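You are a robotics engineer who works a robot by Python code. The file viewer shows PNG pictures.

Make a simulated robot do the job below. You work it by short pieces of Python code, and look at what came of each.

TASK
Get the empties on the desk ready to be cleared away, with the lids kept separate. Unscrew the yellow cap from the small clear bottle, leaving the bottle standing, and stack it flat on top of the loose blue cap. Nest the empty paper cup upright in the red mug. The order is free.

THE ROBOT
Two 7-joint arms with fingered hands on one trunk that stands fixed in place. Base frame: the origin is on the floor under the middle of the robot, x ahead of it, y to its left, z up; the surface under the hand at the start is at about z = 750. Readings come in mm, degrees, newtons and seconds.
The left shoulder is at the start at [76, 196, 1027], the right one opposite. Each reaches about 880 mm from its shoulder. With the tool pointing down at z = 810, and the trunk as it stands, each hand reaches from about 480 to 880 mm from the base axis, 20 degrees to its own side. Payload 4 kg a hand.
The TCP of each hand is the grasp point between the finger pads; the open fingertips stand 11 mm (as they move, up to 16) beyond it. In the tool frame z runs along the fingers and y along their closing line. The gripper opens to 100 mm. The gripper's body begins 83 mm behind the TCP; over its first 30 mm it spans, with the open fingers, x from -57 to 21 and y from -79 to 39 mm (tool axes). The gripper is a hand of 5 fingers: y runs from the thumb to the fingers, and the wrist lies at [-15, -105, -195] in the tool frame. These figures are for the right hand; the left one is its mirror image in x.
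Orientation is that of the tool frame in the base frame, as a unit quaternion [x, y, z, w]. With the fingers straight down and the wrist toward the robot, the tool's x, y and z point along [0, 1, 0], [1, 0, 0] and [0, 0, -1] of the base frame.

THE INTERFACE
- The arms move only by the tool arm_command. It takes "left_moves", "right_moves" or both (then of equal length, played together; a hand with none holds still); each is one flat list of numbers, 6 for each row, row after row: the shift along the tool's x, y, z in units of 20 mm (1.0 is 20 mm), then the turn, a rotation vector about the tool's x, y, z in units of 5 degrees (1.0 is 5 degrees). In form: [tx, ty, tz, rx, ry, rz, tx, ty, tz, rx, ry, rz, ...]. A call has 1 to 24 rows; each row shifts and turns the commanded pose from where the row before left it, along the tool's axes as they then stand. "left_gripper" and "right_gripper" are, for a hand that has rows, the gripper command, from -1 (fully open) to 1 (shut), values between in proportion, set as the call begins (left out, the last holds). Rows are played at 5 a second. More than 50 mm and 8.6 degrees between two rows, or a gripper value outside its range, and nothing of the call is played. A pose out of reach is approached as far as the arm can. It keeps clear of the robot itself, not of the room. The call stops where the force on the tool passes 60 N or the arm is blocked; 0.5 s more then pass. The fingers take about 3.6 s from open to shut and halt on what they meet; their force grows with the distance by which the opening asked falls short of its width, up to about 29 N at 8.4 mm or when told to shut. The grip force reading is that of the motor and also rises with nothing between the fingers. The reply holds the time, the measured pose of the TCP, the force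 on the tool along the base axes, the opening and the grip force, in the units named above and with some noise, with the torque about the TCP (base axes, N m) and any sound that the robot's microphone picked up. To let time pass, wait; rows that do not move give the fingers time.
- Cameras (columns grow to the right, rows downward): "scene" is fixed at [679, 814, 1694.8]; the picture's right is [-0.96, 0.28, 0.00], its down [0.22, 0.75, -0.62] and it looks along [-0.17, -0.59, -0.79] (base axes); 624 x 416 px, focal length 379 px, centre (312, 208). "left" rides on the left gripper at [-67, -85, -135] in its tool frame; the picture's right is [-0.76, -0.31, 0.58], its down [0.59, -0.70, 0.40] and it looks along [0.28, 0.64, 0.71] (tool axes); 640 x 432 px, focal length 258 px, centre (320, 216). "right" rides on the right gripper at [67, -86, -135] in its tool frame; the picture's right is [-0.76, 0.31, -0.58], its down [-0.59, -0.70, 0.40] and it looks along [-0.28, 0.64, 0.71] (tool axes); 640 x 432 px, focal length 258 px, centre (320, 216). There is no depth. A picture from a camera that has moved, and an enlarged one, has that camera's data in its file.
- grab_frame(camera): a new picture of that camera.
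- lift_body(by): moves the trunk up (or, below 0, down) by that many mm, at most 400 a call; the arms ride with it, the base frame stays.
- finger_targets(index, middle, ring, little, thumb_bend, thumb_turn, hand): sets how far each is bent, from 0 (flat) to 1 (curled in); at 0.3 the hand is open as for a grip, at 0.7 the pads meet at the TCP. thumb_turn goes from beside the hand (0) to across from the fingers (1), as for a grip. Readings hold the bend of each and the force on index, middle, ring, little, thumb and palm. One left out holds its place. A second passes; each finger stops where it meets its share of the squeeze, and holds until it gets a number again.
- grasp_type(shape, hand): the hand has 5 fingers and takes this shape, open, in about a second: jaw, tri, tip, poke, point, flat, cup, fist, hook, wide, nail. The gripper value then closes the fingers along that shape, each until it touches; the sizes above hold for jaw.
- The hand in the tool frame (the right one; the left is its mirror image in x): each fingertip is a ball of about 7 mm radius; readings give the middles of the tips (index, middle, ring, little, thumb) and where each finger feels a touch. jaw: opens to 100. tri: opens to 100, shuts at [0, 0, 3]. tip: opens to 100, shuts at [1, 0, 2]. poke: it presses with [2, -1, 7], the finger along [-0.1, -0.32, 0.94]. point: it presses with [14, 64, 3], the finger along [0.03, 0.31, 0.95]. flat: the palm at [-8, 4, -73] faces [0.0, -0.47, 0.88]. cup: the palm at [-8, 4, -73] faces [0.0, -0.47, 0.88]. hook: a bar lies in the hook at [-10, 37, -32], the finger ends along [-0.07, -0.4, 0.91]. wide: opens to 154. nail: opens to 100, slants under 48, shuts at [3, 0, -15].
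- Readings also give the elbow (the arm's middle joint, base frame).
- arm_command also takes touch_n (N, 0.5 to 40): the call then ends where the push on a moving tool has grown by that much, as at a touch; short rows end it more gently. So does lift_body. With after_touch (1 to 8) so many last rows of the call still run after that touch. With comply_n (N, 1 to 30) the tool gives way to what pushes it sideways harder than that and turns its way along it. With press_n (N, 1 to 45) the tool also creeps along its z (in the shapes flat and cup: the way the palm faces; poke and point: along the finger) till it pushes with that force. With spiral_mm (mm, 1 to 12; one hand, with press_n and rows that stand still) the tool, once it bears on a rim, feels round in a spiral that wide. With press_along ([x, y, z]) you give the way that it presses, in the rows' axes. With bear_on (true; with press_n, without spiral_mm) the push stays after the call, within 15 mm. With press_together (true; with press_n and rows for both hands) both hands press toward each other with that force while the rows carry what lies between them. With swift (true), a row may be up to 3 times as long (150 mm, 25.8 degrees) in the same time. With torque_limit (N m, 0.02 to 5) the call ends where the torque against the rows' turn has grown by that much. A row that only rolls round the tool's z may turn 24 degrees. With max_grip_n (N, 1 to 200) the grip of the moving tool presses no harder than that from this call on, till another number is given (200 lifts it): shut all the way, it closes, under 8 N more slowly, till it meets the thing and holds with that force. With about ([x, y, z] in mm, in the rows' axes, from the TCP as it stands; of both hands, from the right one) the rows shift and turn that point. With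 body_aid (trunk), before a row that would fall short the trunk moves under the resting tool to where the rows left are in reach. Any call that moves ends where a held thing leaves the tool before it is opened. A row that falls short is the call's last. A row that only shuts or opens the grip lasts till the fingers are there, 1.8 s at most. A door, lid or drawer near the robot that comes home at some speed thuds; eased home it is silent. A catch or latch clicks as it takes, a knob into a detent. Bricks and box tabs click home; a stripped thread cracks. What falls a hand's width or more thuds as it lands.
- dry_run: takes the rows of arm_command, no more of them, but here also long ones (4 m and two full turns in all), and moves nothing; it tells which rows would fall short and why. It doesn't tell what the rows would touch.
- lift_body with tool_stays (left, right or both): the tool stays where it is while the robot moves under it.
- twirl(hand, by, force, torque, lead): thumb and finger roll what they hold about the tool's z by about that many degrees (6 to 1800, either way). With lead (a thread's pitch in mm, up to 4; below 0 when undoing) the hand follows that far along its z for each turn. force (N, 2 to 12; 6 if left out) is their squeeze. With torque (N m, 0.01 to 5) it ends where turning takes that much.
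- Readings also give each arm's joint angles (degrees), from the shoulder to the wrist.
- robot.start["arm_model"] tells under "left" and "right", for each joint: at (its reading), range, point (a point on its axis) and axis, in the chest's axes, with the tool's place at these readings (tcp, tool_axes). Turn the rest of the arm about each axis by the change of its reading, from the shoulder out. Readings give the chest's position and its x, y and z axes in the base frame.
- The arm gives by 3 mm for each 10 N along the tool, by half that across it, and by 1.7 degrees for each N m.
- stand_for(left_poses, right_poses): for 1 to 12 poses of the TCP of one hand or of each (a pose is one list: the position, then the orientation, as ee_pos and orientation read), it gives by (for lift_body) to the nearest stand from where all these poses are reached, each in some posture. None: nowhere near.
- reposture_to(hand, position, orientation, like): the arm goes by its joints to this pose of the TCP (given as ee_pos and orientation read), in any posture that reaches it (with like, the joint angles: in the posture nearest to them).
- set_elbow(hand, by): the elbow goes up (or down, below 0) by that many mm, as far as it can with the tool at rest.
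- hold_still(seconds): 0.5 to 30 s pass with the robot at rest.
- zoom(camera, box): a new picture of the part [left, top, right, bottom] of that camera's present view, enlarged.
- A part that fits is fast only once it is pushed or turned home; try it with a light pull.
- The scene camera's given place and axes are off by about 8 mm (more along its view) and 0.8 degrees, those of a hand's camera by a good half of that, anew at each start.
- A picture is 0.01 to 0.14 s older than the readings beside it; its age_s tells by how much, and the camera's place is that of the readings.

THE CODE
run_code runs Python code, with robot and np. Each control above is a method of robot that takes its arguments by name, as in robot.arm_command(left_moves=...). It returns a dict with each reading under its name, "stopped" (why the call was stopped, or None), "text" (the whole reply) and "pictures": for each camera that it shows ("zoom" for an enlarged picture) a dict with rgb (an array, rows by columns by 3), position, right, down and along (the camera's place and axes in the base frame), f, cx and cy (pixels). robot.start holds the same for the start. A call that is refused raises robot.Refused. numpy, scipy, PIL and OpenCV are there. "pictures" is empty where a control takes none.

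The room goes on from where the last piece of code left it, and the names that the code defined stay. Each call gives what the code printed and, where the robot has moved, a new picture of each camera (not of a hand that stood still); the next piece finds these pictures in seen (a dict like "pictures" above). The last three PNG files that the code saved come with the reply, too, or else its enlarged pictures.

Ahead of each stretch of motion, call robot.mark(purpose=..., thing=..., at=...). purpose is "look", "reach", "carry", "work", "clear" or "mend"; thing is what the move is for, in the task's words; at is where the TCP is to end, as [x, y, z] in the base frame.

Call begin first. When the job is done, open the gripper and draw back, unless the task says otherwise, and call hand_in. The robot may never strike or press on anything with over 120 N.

Request:
begin()

```text
The code runs in /workdir/runs/start0.
time_s: 0.0
left_ee_pos: [495.6, 379.9, 1099.7]
left_orientation: [0.707, 0.707, 0.0, 0.0]
left_contact_force: [-0.1, -0.5, 0.6]
left_wrist_torque: [-0.03, 0.02, -0.01]
left_grip_width: 100.1
left_finger_force: 0.1
left_shape: jaw
left_bend: [0.3, 0.3, 0.3, 0.3, 0.3, 0.98]
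left_finger forces: [0.1, 0.0, 0.0, 0.0, 0.0, 0.0]
left_fingertips: [[-6.4, 55.0, -0.4], [10.5, 56.6, 3.0], [28.0, 57.9, 0.4], [43.2, 53.1, -21.2], [-0.4, -57.6, 2.9]]
left_joint angles: [91.9, 62.4, -25.2, 103.1, 74.5, -115.2, 25.8]
left_elbow: [250.4, 490.7, 1025.4]
right_ee_pos: [624.4, -1.9, 1169.1]
right_orientation: [0.707, 0.707, -0.001, 0.0]
right_contact_force: [0.5, -0.2, -0.4]
right_wrist_torque: [-0.02, 0.02, 0.03]
right_grip_width: 99.9
right_finger_force: 0.0
right_shape: jaw
right_bend: [0.3, 0.3, 0.3, 0.3, 0.3, 0.98]
right_finger forces: [0.1, 0.0, 0.1, 0.0, 0.0, 0.0]
right_fingertips: [[5.8, 55.1, 0.3], [-11.2, 57.6, 4.4], [-28.1, 57.7, -0.4], [-43.0, 53.3, -21.5], [-0.9, -58.1, 3.2]]
right_joint angles: [115.1, 4.3, -44.9, 66.3, 48.0, -115.2, 42.8]
right_elbow: [402.2, -199.1, 1132.2]
trunk travel left (down, up): [-228.0, 519.0]
chest position: [55.6, 0.1, 1030.7]
chest axes: [[0.9824, -0.0003, -0.1868], [0.0002, 1.0, -0.0001], [0.1868, 0.0001, 0.9824]]
at 0 s; pictures: scene, right, left
```

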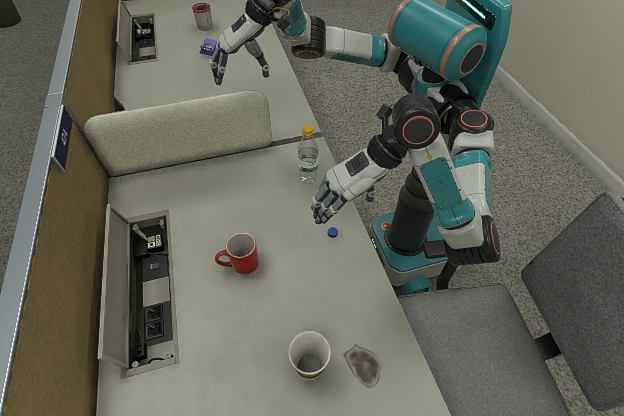

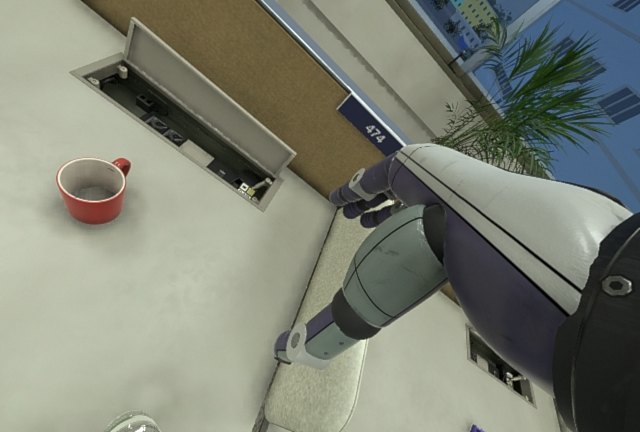

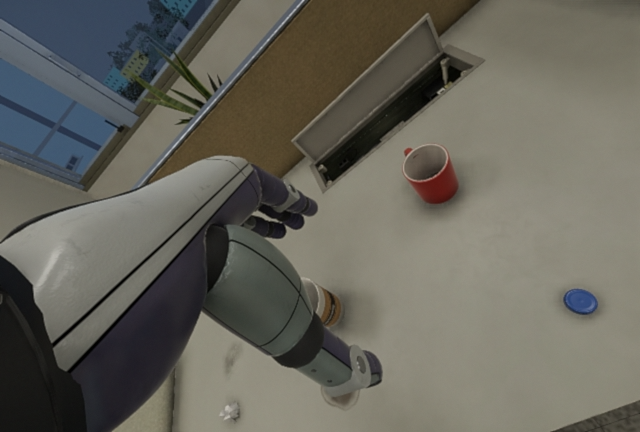

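```python
import numpy as np, cv2, json
from PIL import Image
S=robot.start
print(S.keys())
print(S['arm_model'])
for k,v in S['pictures'].items():
    print(k,{a:(b if a!='rgb' else b.shape) for a,b in v.items()})
Z={}
def zoom(cam,box,name):
    r=robot.zoom(camera=cam,box=box)
    p=r['pictures']['zoom']; Z[name]=p
    Image.fromarray(p['rgb']).save(name+'.png')
    print(name,{a:(b if a!='rgb' else b.shape) for a,b in p.items()})
    return p
zoom('scene',[260,115,365,195],'s_bottle')
zoom('scene',[195,220,285,285],'s_mug')
zoom('scene',[265,320,365,390],'s_cup')
```

```text
dict_keys(['stopped', 'text', 'time_s', 'left_ee_pos', 'left_orientation', 'left_contact_force', 'left_wrist_torque', 'left_grip_width', 'left_finger_force', 'left_shape', 'left_bend', 'left_finger forces', 'left_fingertips', 'left_joint angles', 'left_elbow', 'right_ee_pos', 'right_orientation', 'right_contact_force', 'right_wrist_torque', 'right_grip_width', 'right_finger_force', 'right_shape', 'right_bend', 'right_finger forces', 'right_fingertips', 'right_joint angles', 'right_elbow', 'trunk travel left (down, up)', 'chest position', 'chest axes', 'pictures', 'arm_model'])
{'left': {'at': [91.88, 62.4, -25.23, 103.14, 74.51, -115.17, 25.81], 'range': [[-66.0, 170.0], [-23.0, 147.0], [-147.0, 147.0], [2.0, 144.0], [-164.0, 164.0], [-115.0, 115.0], [-172.0, 172.0]], 'point': [[19.5, 125.1, 0.3], [19.5, 196.0, 0.3], [67.1, 287.3, 1.9], [188.9, 494.2, 33.5], [228.7, 479.1, 130.4], [278.9, 394.2, 322.0], [319.6, 394.2, 285.0]], 'axis': [[0.0, -1.0, -0.0001], [-0.0333, -0.0001, 0.9994], [-0.463, -0.8862, -0.0156], [0.8154, -0.419, -0.3994], [-0.2331, 0.394, -0.8891], [-0.2929, -0.9002, -0.3222], [-0.7402, 0.0002, 0.6724]], 'slides': [False, False, False, False, False, False, False], 'tcp': [418.6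, 379.2, 150.0], 'tool_axes': [[0.0001, 1.0, -0.0001], [0.9825, 0.0, 0.1865], [0.1865, -0.0002, -0.9825]]}, 'right': {'at': [115.07, 4.31, -44.94, 66.32, 48.01, -115.17, 42.79], 'range': [[-66.0, 170.0], [-23.0, 147.0], [-147.0, 147.0], [2.0, 144.0], [-164.0, 164.0], [-115.0, 115.0], [-172.0, 172.0]], 'point': [[19.5, -125.4, 0.2], [19.5, -196.3, 0.2], [112.4, -204.1, 43.8], [321.7, -200.7, 165.6], [363.3, -149.1, 248.1], [391.7, -16.6, 415.6], [432.4, -16.6, 378.6]], 'axis': [[0.0, -1.0, -0.0001], [0.4242, 0.0001, -0.9056], [0.903, -0.0752, 0.423], [-0.3478, -0.7059, 0.6171], [0.1317, 0.6148, 0.7776], [0.4572, -0.7337, 0.5027], [0.74, 0.0004, -0.6726]], 'slides': [False, False, False, False, False, False, False], 'tcp': [531.3, -1.5, 243.6], 'tool_axes': [[-0.0005, 1.0, 0.0001], [0.9825, 0.0005, 0.1863], [0.1863, 0.0002, -0.9825]]}}
scene {'position': array([ 679. ,  814. , 1694.8]), 'right': array([-0.9596,  0.2815,  0.    ]), 'down': array([ 0.2213,  0.7542, -0.6182]), 'along': array([-0.174 , -0.5932, -0.786 ]), 'f': 379.4, 'cx': 312.0, 'cy': 208.0, 'age_s': 0.126, 'rgb': (416, 624, 3)}
right {'position': array([ 538.7,   65.6, 1304.9]), 'right': array([ 0.3056, -0.7575,  0.5769]), 'down': array([-0.7046, -0.5874, -0.3981]), 'along': array([ 0.6405, -0.2848, -0.7132]), 'f': 257.6, 'cx': 320.0, 'cy': 216.0, 'age_s': 0.099, 'rgb': (432, 640, 3)}
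left {'position': array([ 410.4,  312.4, 1234.6]), 'right': array([-0.3078, -0.7566, -0.5769]), 'down': array([-0.7028,  0.5895, -0.3983]), 'along': array([ 0.6414,  0.2828, -0.7131]), 'f': 257.6, 'cx': 320.0, 'cy': 216.0, 'age_s': 0.123, 'rgb': (432, 640, 3)}
s_bottle {'position': array([ 679. ,  814. , 1694.8]), 'right': array([-0.9596,  0.2815,  0.    ]), 'down': array([ 0.2213,  0.7542, -0.6182]), 'along': array([-0.174 , -0.5932, -0.786 ]), 'f': 1972.9, 'cx': 309.4, 'cy': 483.6, 'age_s': 0.126, 'rgb': (416, 624, 3)}
s_mug {'position': array([ 679. ,  814. , 1694.8]), 'right': array([-0.9596,  0.2815,  0.    ]), 'down': array([ 0.2213,  0.7542, -0.6182]), 'along': array([-0.174 , -0.5932, -0.786 ]), 'f': 2428.1, 'cx': 772.8, 'cy': -76.8, 'age_s': 0.126, 'rgb': (416, 624, 3)}
s_cup {'position': array([ 679. ,  814. , 1694.8]), 'right': array([-0.9596,  0.2815,  0.    ]), 'down': array([ 0.2213,  0.7542, -0.6182]), 'along': array([-0.174 , -0.5932, -0.786 ]), 'f': 2254.7, 'cx': 294.2, 'cy': -665.6, 'age_s': 0.126, 'rgb': (416, 624, 3)}
at 0 s; pictures: s_bottle.png, s_mug.png, s_cup.png
```

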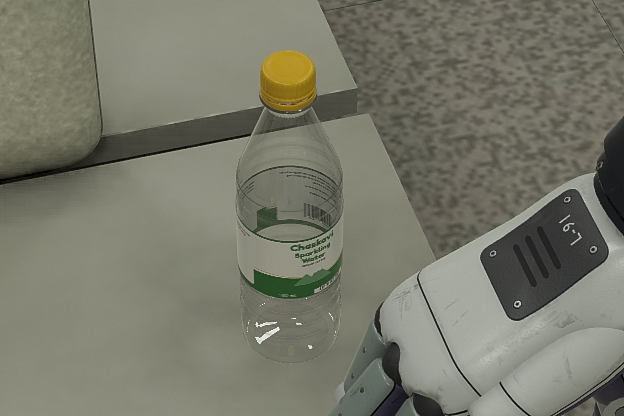

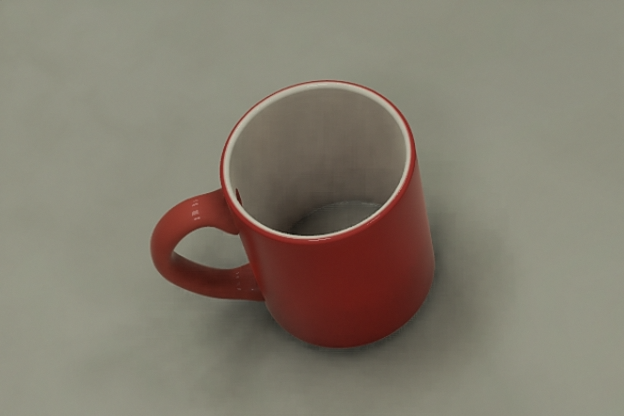

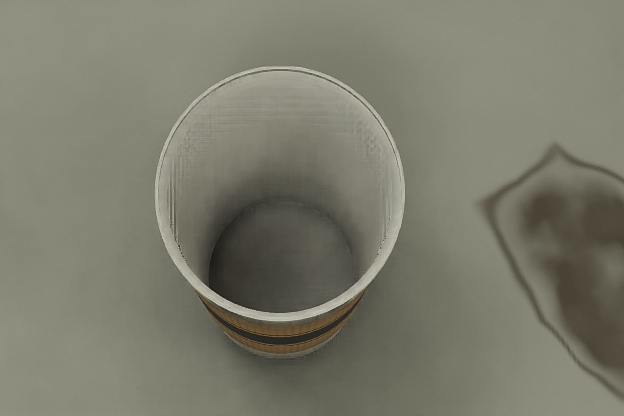

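```python
zoom('scene',[302,212,362,252],'s_blue')
zoom('left',[540,272,630,332],'l_blue')
zoom('left',[380,135,490,210],'l_mug')
```

```text
s_blue {'position': array([ 679. ,  814. , 1694.8]), 'right': array([-0.9596,  0.2815,  0.    ]), 'down': array([ 0.2213,  0.7542, -0.6182]), 'along': array([-0.174 , -0.5932, -0.786 ]), 'f': 3945.7, 'cx': 104.0, 'cy': -41.6, 'age_s': 0.126, 'rgb': (416, 624, 3)}
l_blue {'position': array([ 410.4,  312.4, 1234.6]), 'right': array([-0.3078, -0.7566, -0.5769]), 'down': array([-0.7028,  0.5895, -0.3983]), 'along': array([ 0.6414,  0.2828, -0.7131]), 'f': 1831.7, 'cx': -1564.4, 'cy': -395.6, 'age_s': 0.123, 'rgb': (432, 640, 3)}
l_mug {'position': array([ 410.4,  312.4, 1234.6]), 'right': array([-0.3078, -0.7566, -0.5769]), 'down': array([-0.7028,  0.5895, -0.3983]), 'along': array([ 0.6414,  0.2828, -0.7131]), 'f': 1483.7, 'cx': -342.4, 'cy': 466.6, 'age_s': 0.123, 'rgb': (432, 640, 3)}
at 0 s; pictures: s_blue.png, l_blue.png, l_mug.png
```

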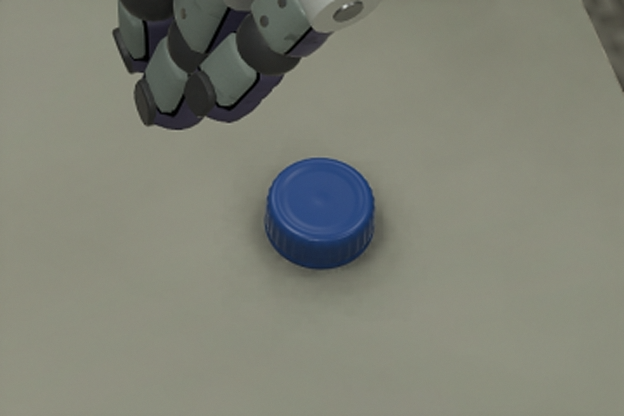

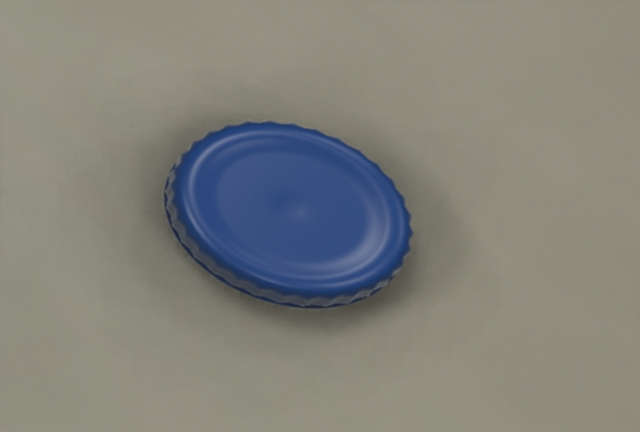

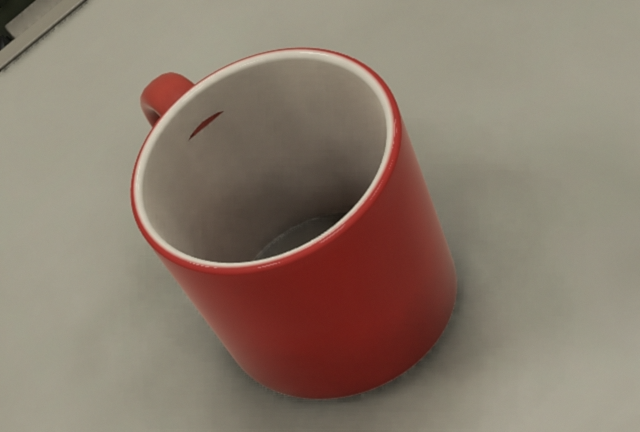

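```python
zoom('right',[40,150,155,230],'r_mug')
zoom('left',[275,265,380,335],'l_cup')
zoom('right',[80,372,180,432],'r_bottle')
```

```text
r_mug {'position': array([ 538.7,   65.6, 1304.9]), 'right': array([ 0.3056, -0.7575,  0.5769]), 'down': array([-0.7046, -0.5874, -0.3981]), 'along': array([ 0.6405, -0.2848, -0.7132]), 'f': 1391.0, 'cx': 1521.5, 'cy': 356.4, 'age_s': 0.099, 'rgb': (432, 640, 3)}
l_cup {'position': array([ 410.4,  312.4, 1234.6]), 'right': array([-0.3078, -0.7566, -0.5769]), 'down': array([-0.7028,  0.5895, -0.3983]), 'along': array([ 0.6414,  0.2828, -0.7131]), 'f': 1570.1, 'cx': 274.3, 'cy': -296.0, 'age_s': 0.123, 'rgb': (432, 640, 3)}
r_bottle {'position': array([ 538.7,   65.6, 1304.9]), 'right': array([ 0.3056, -0.7575,  0.5769]), 'down': array([-0.7046, -0.5874, -0.3981]), 'along': array([ 0.6405, -0.2848, -0.7132]), 'f': 1648.6, 'cx': 1536.0, 'cy': -950.4, 'age_s': 0.099, 'rgb': (432, 640, 3)}
at 0 s; pictures: r_mug.png, l_cup.png, r_bottle.png
```

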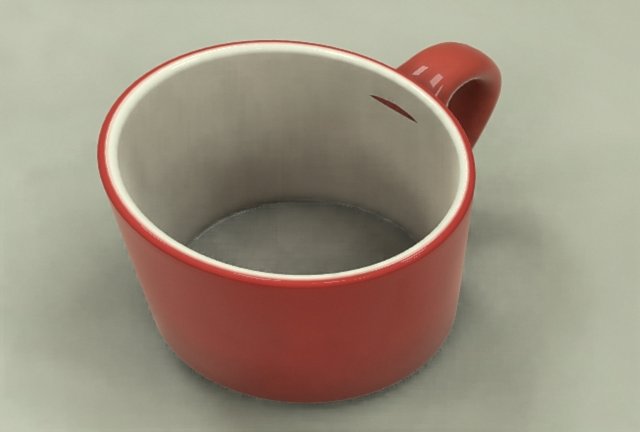

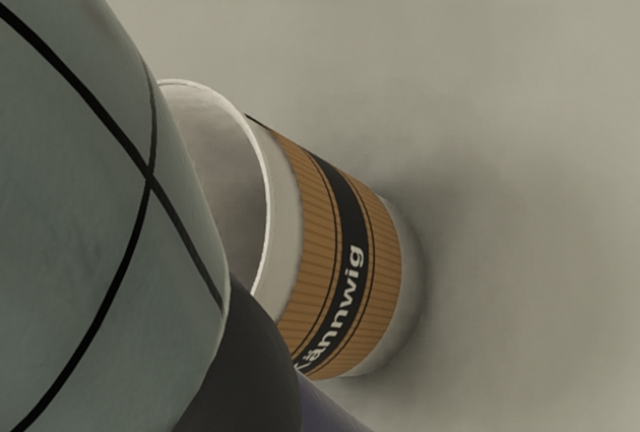

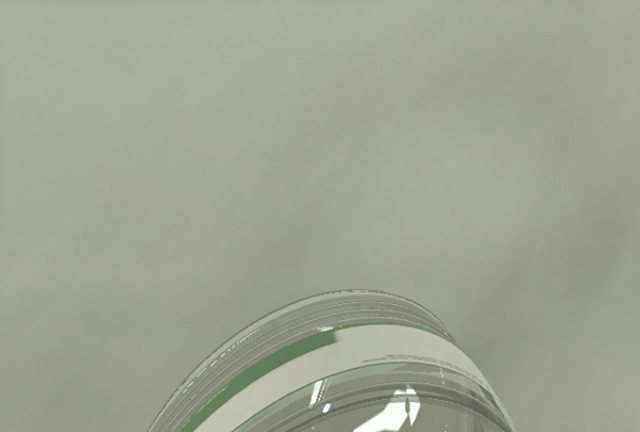

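```python
from scipy.optimize import least_squares
from scipy.spatial.transform import Rotation as Rot, Slerp
np.set_printoptions(precision=2,suppress=True,linewidth=160)
def ray(p,u,v):
    d=np.array(p['along'])+np.array(p['right'])*(u-p['cx'])/p['f']+np.array(p['down'])*(v-p['cy'])/p['f']
    return np.array(p['position'],float),d/np.linalg.norm(d)
def onz(p,u,v,z):
    o,d=ray(p,u,v); return o+d*(z-o[2])/d[2]
def proj(p,X):
    X=np.atleast_2d(X)-np.array(p['position'])
    z=X@np.array(p['along'])
    return np.stack([p['cx']+p['f']*(X@np.array(p['right']))/z,p['cy']+p['f']*(X@np.array(p['down']))/z],1)
def tri(obs):
    A=np.zeros((3,3));b=np.zeros(3)
    rs=[ray(*o) for o in obs]
    for o,d in rs:
        M=np.eye(3)-np.outer(d,d);A+=M;b+=M@o
    X=np.linalg.solve(A,b)
    return X,[np.linalg.norm(np.cross(X-o,d)) for o,d in rs]
def circ_z(p,pts,z):
    P=np.array([onz(p,u,v,z)[:2] for u,v in pts])
    f=lambda q:np.linalg.norm(P-q[:2],axis=1)-q[2]
    r=least_squares(f,[*P.mean(0),30]);return r.x,np.abs(r.fun).max()
print('blue',tri([(Z['s_blue'],320,199),(Z['l_blue'],290,207)]))
mug_s=[(221,170),(250,110),(327,80),(390,104),(416,155),(390,212),(315,243),(250,225)]
mug_l=[(131,190),(160,120),(230,66),(300,47),(370,70),(401,125),(370,205),(300,258),(230,275),(160,252)]
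mug_r=[(98,150),(135,83),(200,50),(270,40),(370,60),(445,108),(475,175),(440,245),(380,277),(300,287),(200,268),(125,215)]
for z in [835,840,845,850,855]:
    print(z,[circ_z(Z[k],q,z) for k,q in [('s_mug',mug_s),('l_mug',mug_l),('r_mug',mug_r)]])
mb_s=[(270,315),(300,340),(340,348),(385,337),(420,308),(434,270)]
mb_l=[(245,372),(280,393),(320,399),(370,391),(420,360),(450,322),(457,280)]
mb_r=[(165,335),(200,373),(260,397),(320,403),(390,387),(440,350),(456,315)]
for z in [745,750,755]:
    print(z,[circ_z(Z[k],q,z) for k,q in [('s_mug',mb_s),('l_mug',mb_l),('r_mug',mb_r)]])
cup_s=[(155,195),(185,110),(230,76),(280,66),(340,83),(385,125),(405,195),(385,265),(340,305),(280,322),(215,305),(172,258)]
cup_l=[(160,80),(190,81),(225,98),(255,140),(270,200),(266,260),(255,295)]
for z in [840,850,860,870,880]:
    print(z,[circ_z(Z[k],q,z) for k,q in [('s_cup',cup_s),('l_cup',cup_l)]])
print(circ_z(Z['s_cup'],[(228,337),(250,353),(280,359),(310,353),(335,335)],750))
print('bottle bottom',circ_z(Z['s_bottle'],[(242,325),(255,350),(290,363),(325,352),(339,325)],755))
for z in [930,940,950,960,970]: print(z,circ_z(Z['s_bottle'],[(262,68),(288,51),(314,68),(288,85)],z))
```

```text
blue (array([441.6 , 219.73, 775.04]), [np.float64(0.6456650834924319), np.float64(0.6456650834924198)])
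835 [(array([706.58, 232.65,  40.32]), np.float64(1.113101458157928)), (array([716.47, 244.88,  40.35]), np.float64(0.8876761546471243)), (array([728.67, 252.63,  40.69]), np.float64(0.5074144924153359))]
840 [(array([706.42, 236.03,  40.08]), np.float64(1.1066284327290816)), (array([712.64, 245.72,  39.85]), np.float64(0.8765690961589172)), (array([726.65, 250.64,  40.25]), np.float64(0.5020153169339281))]
845 [(array([706.26, 239.41,  39.85]), np.float64(1.1001554069445305)), (array([708.81, 246.57,  39.34]), np.float64(0.8654620370707775)), (array([724.63, 248.65,  39.82]), np.float64(0.49661614156202205))]
850 [(array([706.1 , 242.79,  39.62]), np.float64(1.093682381332819)), (array([704.98, 247.41,  38.84]), np.float64(0.8543549783910862)), (array([722.6 , 246.66,  39.39]), np.float64(0.4912169660758181))]
855 [(array([705.94, 246.17,  39.38]), np.float64(1.0872093563353076)), (array([701.15, 248.26,  38.33]), np.float64(0.8432479192003797)), (array([720.58, 244.67,  38.96]), np.float64(0.4858177906839103))]
745 [(array([706.96, 233.4 ,  38.79]), np.float64(0.19118878050139898)), (array([714.64, 244.79,  38.6 ]), np.float64(0.24277068149966397)), (array([728.19, 251.54,  38.31]), np.float64(0.24498752811061308))]
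750 [(array([706.81, 236.45,  38.59]), np.float64(0.19018231197087943)), (array([711.53, 245.48,  38.2 ]), np.float64(0.24029140570835494)), (array([726.49, 249.88,  37.97]), np.float64(0.2427997488592979))]
755 [(array([706.66, 239.51,  38.38]), np.float64(0.1891758433182602)), (array([708.43, 246.17,  37.81]), np.float64(0.2378121300300151)), (array([724.8 , 248.22,  37.62]), np.float64(0.2406119695799589))]
840 [(array([608.75, 555.25,  46.5 ]), np.float64(0.4115930567721904)), (array([622.62, 580.03,  47.87]), np.float64(0.23654936687209016))]
850 [(array([609.57, 558.28,  45.96]), np.float64(0.4067779765210986)), (array([617.25, 573.24,  46.66]), np.float64(0.2305547047721319))]
860 [(array([610.39, 561.31,  45.41]), np.float64(0.4019628963883406)), (array([611.87, 566.46,  45.44]), np.float64(0.2245600426656793))]
870 [(array([611.21, 564.33,  44.87]), np.float64(0.3971478160763695)), (array([606.49, 559.68,  44.23]), np.float64(0.21856538052698227))]
880 [(array([612.03, 567.36,  44.33]), np.float64(0.3923327358490454)), (array([601.11, 552.9 ,  43.02]), np.float64(0.21257071848685882))]
(array([610.68, 561.67,  30.33]), np.float64(0.12835540520615396))
bottle bottom (array([446.05, -22.8 ,  31.31]), np.float64(0.5839495999068198))
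930 (array([433.81, -66.79,  15.35]), np.float64(0.02293391949064194))
940 (array([437.01, -55.28,  15.15]), np.float64(0.022634051180400405))
950 (array([440.22, -43.76,  14.95]), np.float64(0.02233418297423384))
960 (array([443.43, -32.24,  14.75]), np.float64(0.022034314711673275))
970 (array([446.63, -20.73,  14.55]), np.float64(0.021734446400994756))
at 0 s; pictures: none, as the robot has not moved
```

```python
def pose(r,h):
    return np.array(r[h+'_ee_pos'],float),Rot.from_quat(r[h+'_orientation'])
def tips(r,h):
    p,R=pose(r,h); return p+R.apply(np.array(r[h+'_fingertips']))
def zoom(cam,box,name,save=True):
    r=robot.zoom(camera=cam,box=[int(b) for b in box])
    p=r['pictures']['zoom']; p['cam']=cam; Z[name]=p
    if save: Image.fromarray(p['rgb']).save(name+'.png')
    return p
for k in Z: Z[k]['cam']={'s':'scene','l':'left','r':'right'}[k[0]]
def overlay(p,balls,name,rad=7,sc=2):
    im=cv2.resize(p['rgb'],None,fx=sc,fy=sc,interpolation=cv2.INTER_CUBIC)
    for X in balls:
        u,v=proj(p,X)[0]; d=(X-p['position'])@p['along']
        cv2.circle(im,(int(u*sc),int(v*sc)),int(rad*p['f']/d*sc),(255,0,0),1)
    Image.fromarray(im).save(name+'.png')
p=zoom('scene',[185,0,320,90],'s_rhand',False); overlay(p,tips(S,'right'),'o1'); print(proj(p,tips(S,'right')))
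p=zoom('scene',[290,140,425,230],'s_lhand',False); overlay(p,tips(S,'left'),'o2'); print(proj(p,tips(S,'left')))
overlay(S['pictures']['left'],tips(S,'left'),'o3')
```

```text
[[138.71 401.06]
 [131.18 390.15]
 [124.95 363.88]
 [121.38 310.38]
 [354.81 362.6 ]]
[[ 99.86 330.65]
 [107.44 366.68]
 [116.37 396.09]
 [138.97 391.67]
 [349.94 288.44]]
at 0 s; pictures: o1.png, o2.png, o3.png
```

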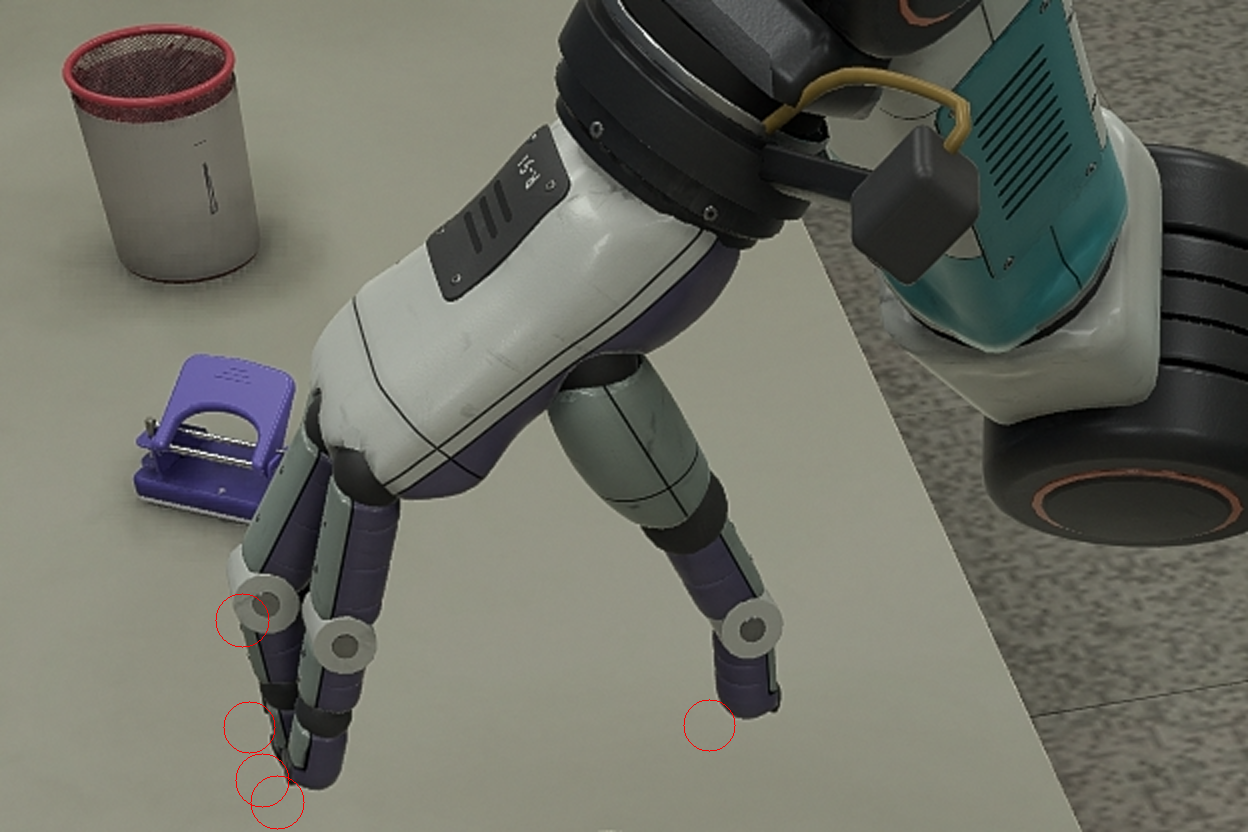

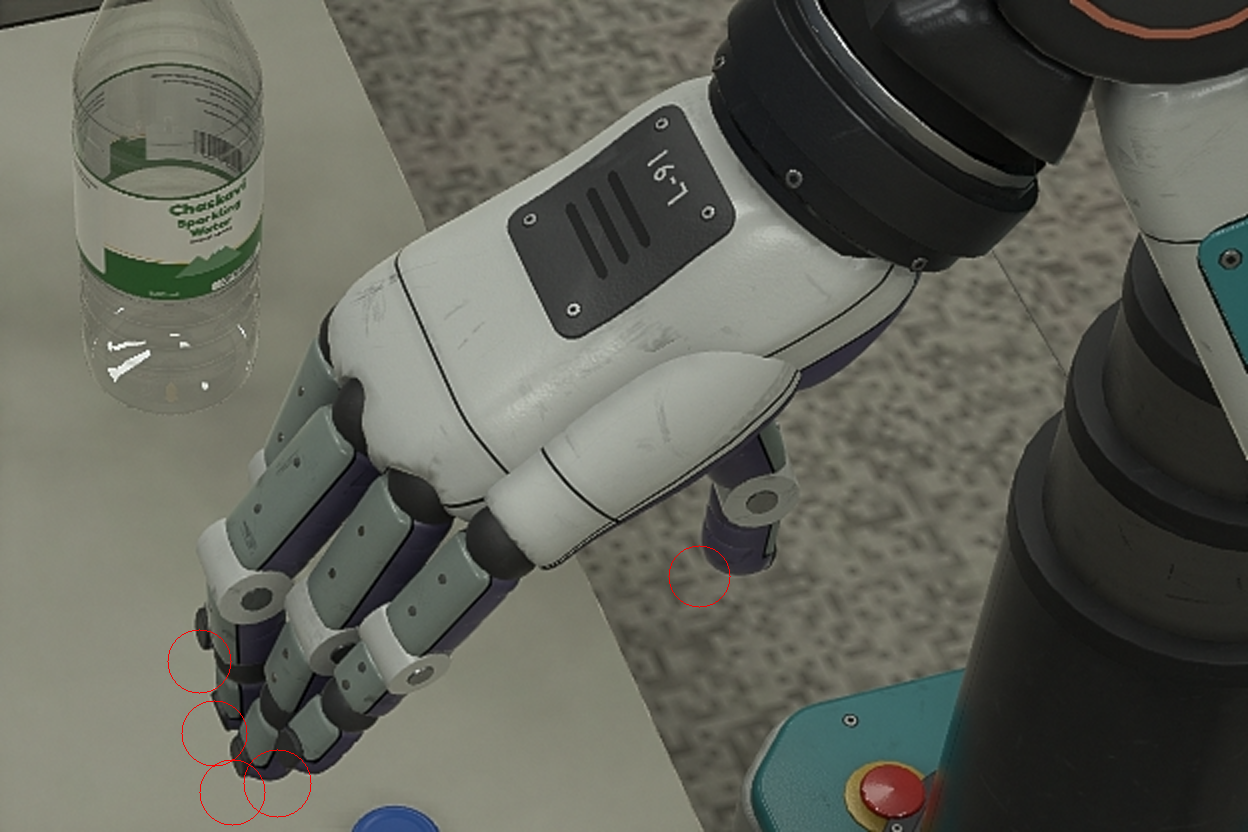

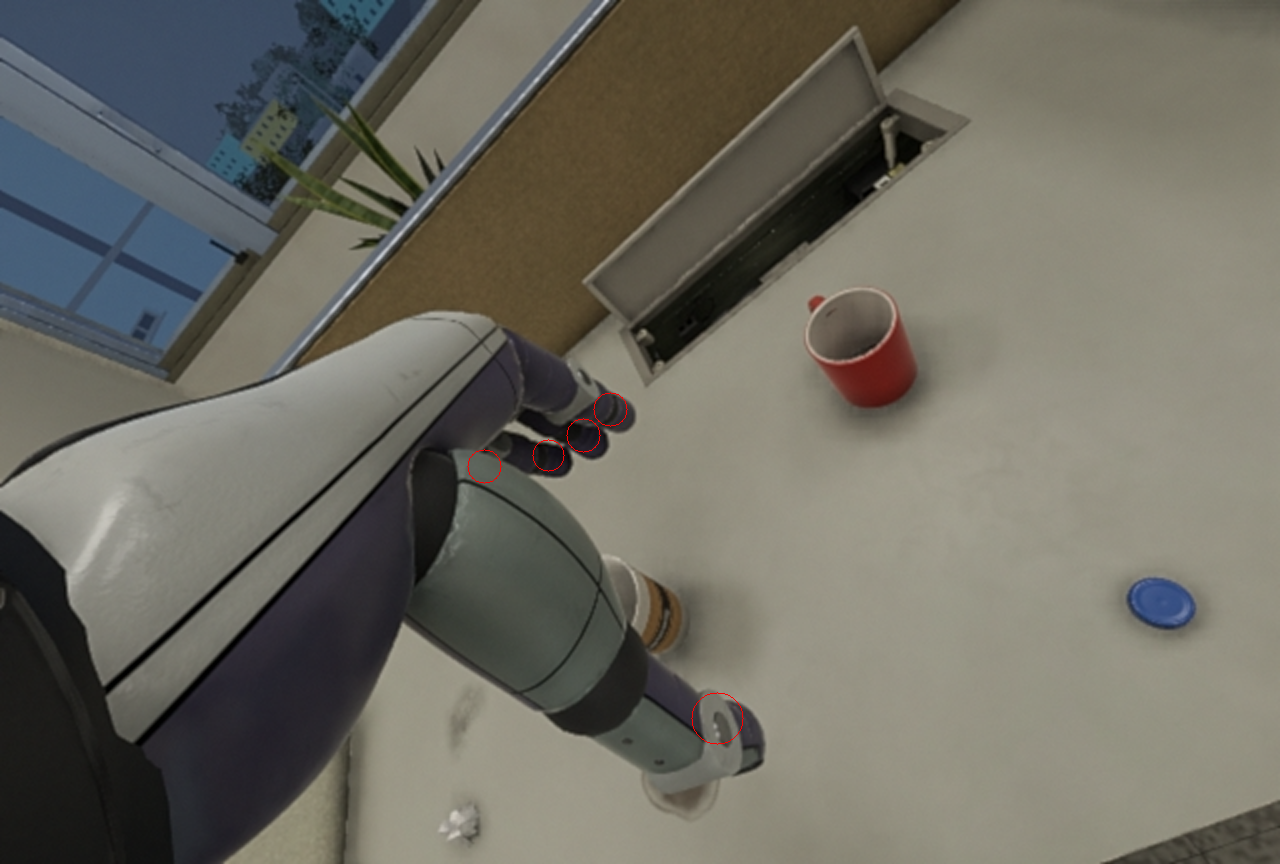

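```python
zoom('scene',[60,195,210,295],'s_box1',False)
zoom('scene',[60,290,210,390],'s_box2',False)
zoom('left',[380,0,510,88],'l_box1',False)
zoom('left',[235,125,400,236],'l_box2',False)
zoom('right',[225,125,400,243],'r_box1',False)
zoom('right',[50,5,190,100],'r_box2',False)
def cat(names,fn):
    Image.fromarray(np.hstack([Z[n]['rgb'] for n in names])).save(fn+'.png')
cat(['s_box1','s_box2'],'o1');cat(['l_box1','l_box2'],'o2');cat(['r_box1','r_box2'],'o3')
```

```text
at 0 s; pictures: o1.png, o2.png, o3.png
```

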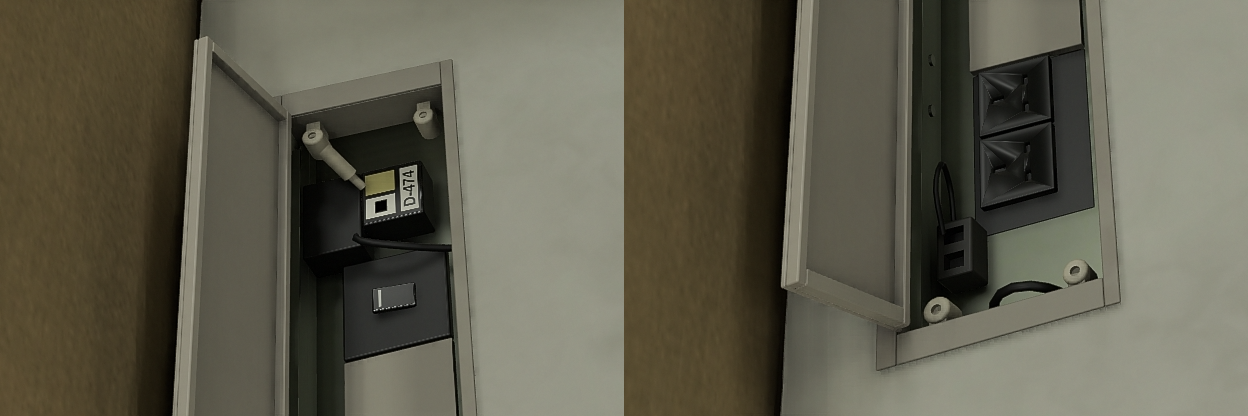

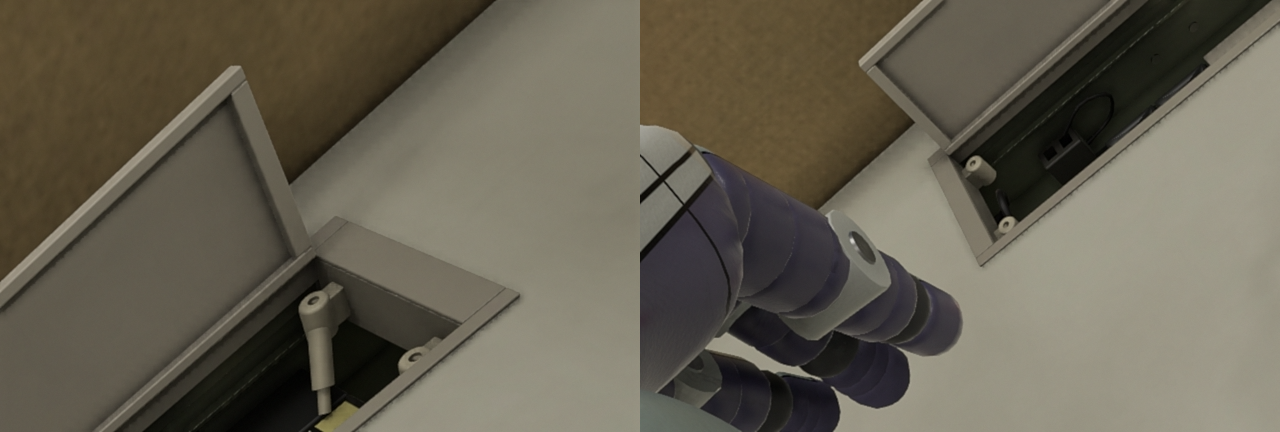

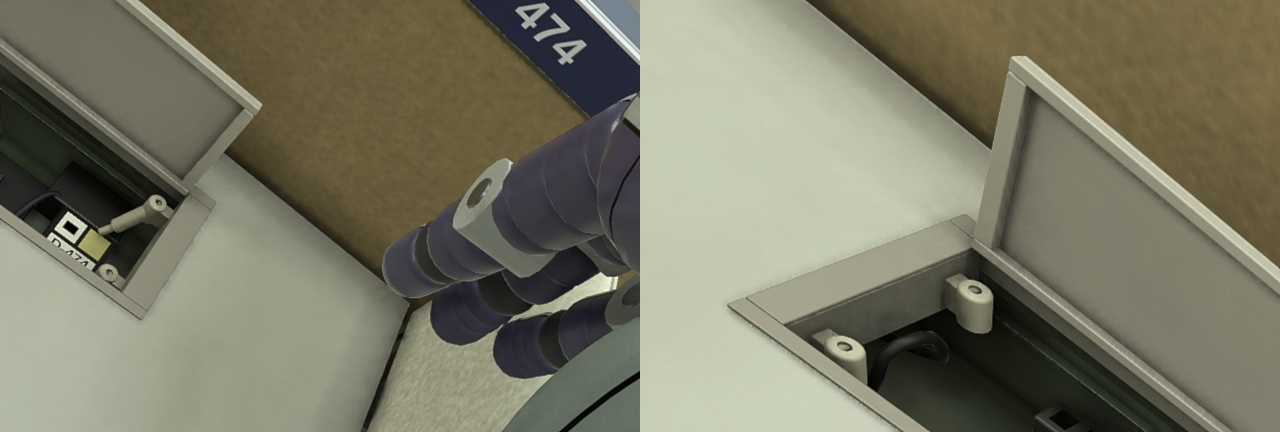

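```python
zoom('left',[240,175,345,245],'l_f',False)
zoom('left',[300,335,405,405],'l_t',False)
zoom('right',[310,170,415,240],'r_f',False)
zoom('right',[245,310,350,380],'r_t',False)
cat(['l_f','l_t'],'o1');cat(['r_f','r_t'],'o2')
for n,h in [('l_f','left'),('l_t','left'),('r_f','right'),('r_t','right')]:
    print(n,proj(Z[n],tips(S,h)).tolist(), 7*Z[n]['f']/((tips(S,h)-Z[n]['position'])@Z[n]['along']))
```

```text
l_f [[396.47172524316227, 183.4716439149753], [315.9414400483069, 261.8828467530941], [208.64654547733215, 322.7382839195244], [13.419392842196373, 356.81305727927634], [723.0233726213222, 1125.7526043157256]] [54.11 52.   51.05 54.66 81.45]
l_t [[30.771725243162237, -791.8283560850248], [-49.758559951693115, -713.417153246906], [-157.05345452266786, -652.5617160804757], [-352.2806071578036, -618.4869427207237], [357.32337262132216, 150.45260431572558]] [54.11 52.   51.05 54.66 81.45]
r_f [[146.8354414239868, 215.95446473959305], [225.83779290682511, 291.11347101030833], [338.39413658892045, 348.77162373109013], [528.986352959655, 379.65608946842474], [-168.25223956493215, 1159.3727846691143]] [53.64 51.3  50.96 54.4  80.68]
r_t [[542.9354414239868, -637.3455352604069], [621.9377929068252, -562.1865289896916], [734.4941365889205, -504.5283762689098], [925.086352959655, -473.6439105315752], [227.84776043506787, 306.0727846691143]] [53.64 51.3  50.96 54.4  80.68]
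at 0 s; pictures: o1.png, o2.png
```

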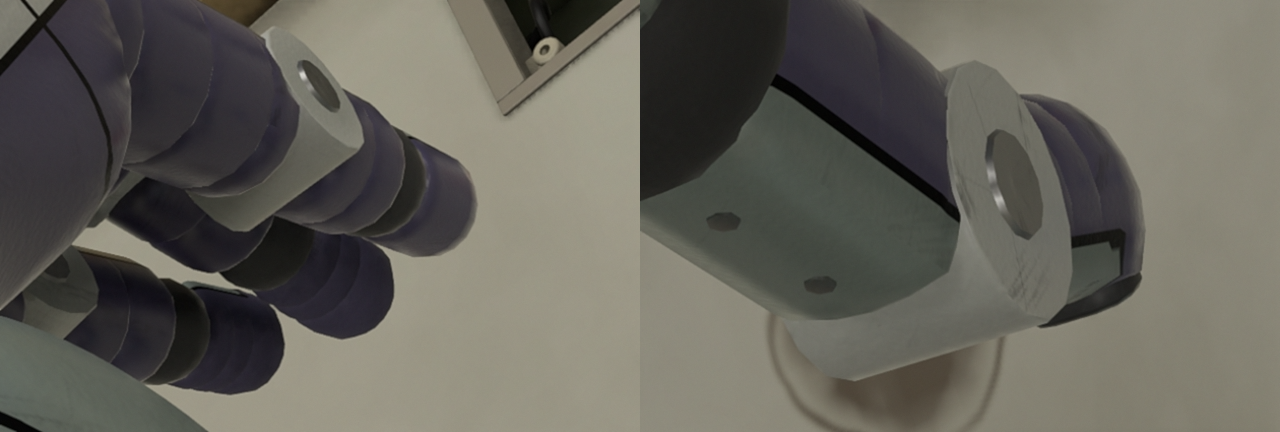

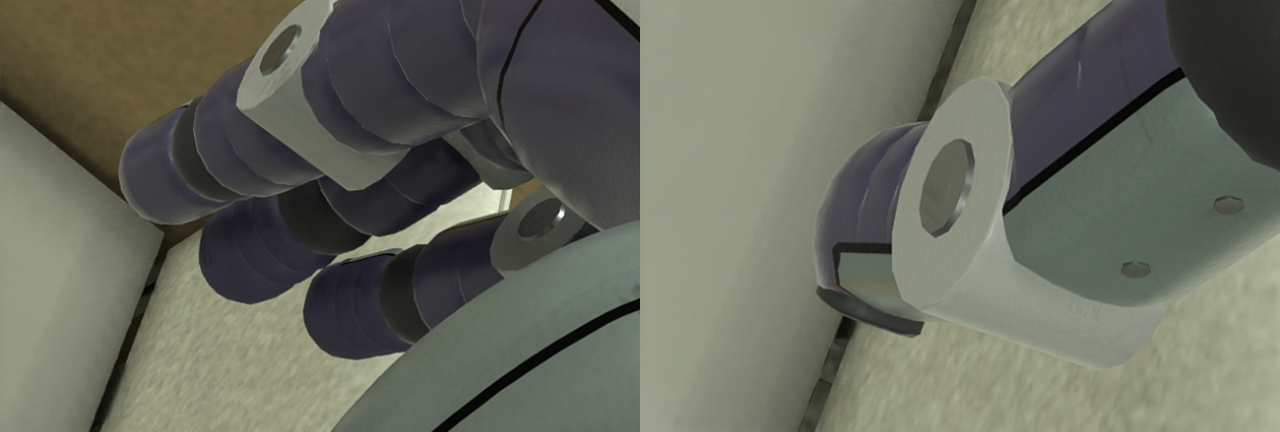

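```python
CAL={'scene':np.zeros(6),'left':np.zeros(6),'right':np.zeros(6)}
def corr(p,cam=None,cal=None):
    c=(cal or CAL)[cam or p['cam']]
    M=np.stack([p['right'],p['down'],p['along']],1)
    M2=M@Rot.from_rotvec(np.radians(c[3:])).as_matrix()
    q=dict(p);q['position']=np.array(p['position'])+M@c[:3];q['right'],q['down'],q['along']=M2.T
    return q
PTS={ 'A':[('s_box1',452.5,59.5),('l_box1',520,294),('r_box1',142,318.5)],
 'B':[('s_box2',1120-624,302),('l_box2',981-640,264),('r_box2',727-640,304)],
 'C':[('s_box2',877-624,369),('l_box2',928-640,160),('r_box2',966-640,213)],
 'D':[('l_box1',337,216),('r_box1',215,203)],
 'h1':[('s_box1',312,135),('l_box1',315,300),('r_box1',158,204)],
 'h2':[('s_box1',423,115),('l_box1',415,357),('r_box1',108,271)],
 'h3':[('s_box2',936-624,310),('l_box2',974-640,164),('r_box2',975-640,290)],
 'h4':[('s_box2',1075-624,270),('l_box2',1007-640,224),('r_box2',845-640,347)],
 'blue':[('s_blue',320,199),('l_blue',290,207)],
}
tl,tr=tips(S,'left'),tips(S,'right')
KN=[('l_f',422,201,tl[0],0.8),('l_f',340,284,tl[1],0.8),('l_f',231,342,tl[2],0.8),('l_t',410,205,tl[4],1.2),
    ('r_f',174,170,tr[0],0.8),('r_f',253,250,tr[1],0.8),('r_f',357,307,tr[2],0.8),('r_t',268,228,tr[4],1.2),
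    ('s_rhand',317/2,761/2,tr[0],1.2),('s_rhand',746/2,690/2,tr[4],1.2),('s_lhand',738/2,542/2,tl[4],1.2),('s_lhand',268/2,747/2,tl[2],1.5),('s_lhand',314/2,740/2,tl[3],1.5)]
CIRC={'mugtop':[('s_mug',mug_s),('l_mug',mug_l),('r_mug',mug_r)],
      'mugbot':[('s_mug',mb_s),('l_mug',mb_l),('r_mug',mb_r)],
      'cuptop':[('s_cup',cup_s),('l_cup',cup_l)]}
C0={'mugtop':[715,245,840,40],'mugbot':[715,245,752,38],'cuptop':[615,570,860,45]}
def BA(verbose=True):
    global CAL,LM,CI
    cams=['scene','left','right'];pk=list(PTS);ck=list(CIRC)
    x0=np.concatenate([CAL[c] for c in cams]+[tri([(corr(Z[n]),u,v) for n,u,v in PTS[k]])[0] for k in pk]+[C0[k] for k in ck])
    def perp(p,u,v,X):
        o,d=ray(p,u,v);e=(X-o)-d*((X-o)@d);return e
    def f(x,det=False):
        cal={c:x[6*i:6*i+6] for i,c in enumerate(cams)};res=[];cache={};names=[]
        def P(n):
            if n not in cache: cache[n]=corr(Z[n],cal=cal)
            return cache[n]
        res.append(cal['scene']/np.array([6,6,9,.6,.6,.6]));res.append(cal['left']/np.array([3,3,4,.35,.35,.35]));res.append(cal['right']/np.array([3,3,4,.35,.35,.35]));names+=cams
        j=18
        for k in pk:
            for n,u,v in PTS[k]: res.append(perp(P(n),u,v,x[j:j+3])/0.7);names.append((k,n))
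            j+=3
        for n,u,v,X,s in KN: res.append(perp(P(n),u,v,X)/s);names.append(('tip',n))
        for k in ck:
            q=x[j:j+4];j+=4
            for n,pts in CIRC[k]:
                Pp=np.array([onz(P(n),u,v,q[2])[:2] for u,v in pts]);res.append((np.linalg.norm(Pp-q[:2],axis=1)-q[3])/1.2);names.append((k,n))
        if det: return list(zip(names,res))
        return np.concatenate(res)
    r=least_squares(f,x0);x=r.x;sd=np.sqrt(np.diag(np.linalg.inv(r.jac.T@r.jac)))
    CAL={c:x[6*i:6*i+6] for i,c in enumerate(cams)};j=18;LM={};CI={}
    print(CAL)
    for k in pk: LM[k]=x[j:j+3];print(k,x[j:j+3],sd[j:j+3]);j+=3
    for k in ck: CI[k]=x[j:j+4];print(k,x[j:j+4],sd[j:j+4]);j+=4
    for n,e in f(x,True):
        if np.abs(e).max()>1.5: print('res',n,e)
BA()
pb=corr(Z['s_bottle'])
for z in [750,755,760]: print('bottle bottom',z,circ_z(pb,[(242,325),(255,350),(290,363),(325,352),(339,325)],z))
for z in [950,960,970]: print(z,circ_z(pb,[(262,68),(288,51),(314,68),(288,85)],z))
ps=corr(S['pictures']['scene'],'scene')
for n,(u,v) in {'deskcorner':(323,137),'deskedge':(450,414),'div bottom near':(268,146),'div bottom far':(110,176)}.items(): print(n,onz(ps,u,v,750))
```

```text
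{'scene': array([-6.  ,  5.34, -2.62, -0.26, -0.12, -0.34]), 'left': array([-2.02, -1.97,  2.49,  0.17, -0.36,  0.32]), 'right': array([-3.37,  4.39, -3.02, -0.34, -0.05, -0.03])}
A [916.96  -8.63 748.34] [2.48 1.88 3.3 ]
B [916.96 474.23 749.21] [2.46 1.49 2.94]
C [1050.2   474.62  749.08] [3.11 1.6  3.31]
D [1048.47   -8.33  748.82] [3.91 2.2  4.15]
h1 [1022.04   26.21  737.23] [2.95 1.94 3.47]
h2 [943.48  27.66 734.77] [2.59 1.81 3.34]
h3 [1022.17  446.16  737.84] [2.96 1.55 3.26]
h4 [943.31 445.39 739.08] [2.58 1.48 3.04]
blue [448.65 220.62 760.48] [1.38 1.61 3.39]
mugtop [716.7  248.52 842.12  39.76] [1.37 0.93 1.8  0.25]
mugbot [716.99 248.68 750.97  38.12] [1.63 1.11 2.85 0.61]
cuptop [618.99 569.99 860.94  45.19] [1.26 1.38 1.63 0.38]
bottle bottom 750 (array([457.91, -15.52,  31.3 ]), np.float64(0.5483149295531184))
bottle bottom 755 (array([459.12, -11.11,  31.13]), np.float64(0.5454093440100287))
bottle bottom 760 (array([460.33,  -6.69,  30.97]), np.float64(0.5425037590182313))
950 (array([453.95, -31.48,  14.8 ]), np.float64(0.06269822575372608))
960 (array([457.08, -20.06,  14.6 ]), np.float64(0.06185500181359593))
970 (array([460.2 ,  -8.63,  14.4 ]), np.float64(0.06101177684181458))
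deskcorner [ 351.25 -196.44  750.  ]
deskedge [347.35 752.15 750.  ]
div bottom near [ 556.46 -204.66  750.  ]
div bottom far [1098.83 -206.32  750.  ]
at 0 s; pictures: none, as the robot has not moved
```

```python
AM=S['arm_model']
def fk(h,q,pts=False):
    m=AM[h];R=np.eye(3);t=np.zeros(3);P=[]
    for i in range(7):
        a=np.array(m['axis'][i]);a=a/np.linalg.norm(a);p=np.array(m['point'][i])
        P.append(R@p+t)
        th=np.radians(q[i]-m['at'][i]);K=np.array([[0,-a[2],a[1]],[a[2],0,-a[0]],[-a[1],a[0],0]])
        Ri=np.eye(3)+np.sin(th)*K+(1-np.cos(th))*K@K
        t=R@(p-Ri@p)+t;R=R@Ri
    X=R@np.array(m['tcp'])+t;T=R@np.array(m['tool_axes']).T
    return (X,T,np.array(P)) if pts else (X,T)
def chest(r): return np.array(r['chest position']),np.array(r['chest axes']).T
cp,cR=chest(S)
X,T=fk('left',S['left_joint angles']);print(cp+cR@X,cR@T)
def ik(h,pos,R,ch,q0,w=0.02):
    cp,cR=ch;rg=np.array(AM[h]['range']);mid=rg.mean(1);half=(rg[:,1]-rg[:,0])/2
    Xt=cR.T@(np.array(pos)-cp);Tt=cR.T@R.as_matrix()
    def f(q):
        X,T=fk(h,q);return np.concatenate([X-Xt,100*(T-Tt).ravel(),w*50*((q-mid)/half)**3])
    r=least_squares(f,np.clip(q0,rg[:,0]+.5,rg[:,1]-.5),bounds=(rg[:,0],rg[:,1]),max_nfev=60)
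    X,T,P=fk(h,r.x,True)
    return r.x,np.linalg.norm(r.fun[:12]),cp+P@cR.T
def down(yaw,tilt=0):
    # tool down, y axis heading = yaw; tilt>0 leans fingers toward +y (wrist lower)
    R0=Rot.from_matrix(np.array([[0,1,0],[1,0,0],[0,0,-1]]).T)
    return Rot.from_euler('z',yaw,degrees=True)*R0*Rot.from_euler('x',-tilt,degrees=True)
def side(h,head):
    z=np.array([np.cos(np.radians(head)),np.sin(np.radians(head)),0]);x=np.array([0,0,1. if h=='right' else -1.])
    return Rot.from_matrix(np.stack([x,np.cross(z,x),z],1))
def P7(p,R): return [float(a) for a in list(p)+list(R.as_quat())]
for yaw in [-150,-120,-90,-60,-30,0,30,60]:
    r=robot.stand_for(left_poses=[P7([459,-13,960],down(yaw))]); r2=robot.stand_for(left_poses=[P7([449,221,775],down(yaw))])
    print(yaw,r['text'][:150].replace('\n',' | '),'||',r2['text'][:150].replace('\n',' | '))
for hd in [20,45,70,90,110]:
    print(hd,robot.stand_for(right_poses=[P7([459,-13,840],side('right',hd))])['text'][:150].replace('\n',' | '))
```

```text
[ 494.85  379.44 1100.06] [[-0.  1. -0.]
 [ 1.  0. -0.]
 [-0. -0. -1.]]
-150 by: 100.0 || by: 0.0
-120 by: 0.0 || by: 0.0
-90 by: 0.0 || by: 0.0
-60 by: 0.0 || by: 0.0
-30 by: 0.0 || by: 0.0
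0 by: 0.0 || by: 0.0
30 by: 0.0 || by: 0.0
60 by: 0.0 || by: 0.0
20 by: 0.0
45 by: 0.0
70 by: 0.0
90 by: 0.0
110 by: 0.0
at 0 s; pictures: scene
```

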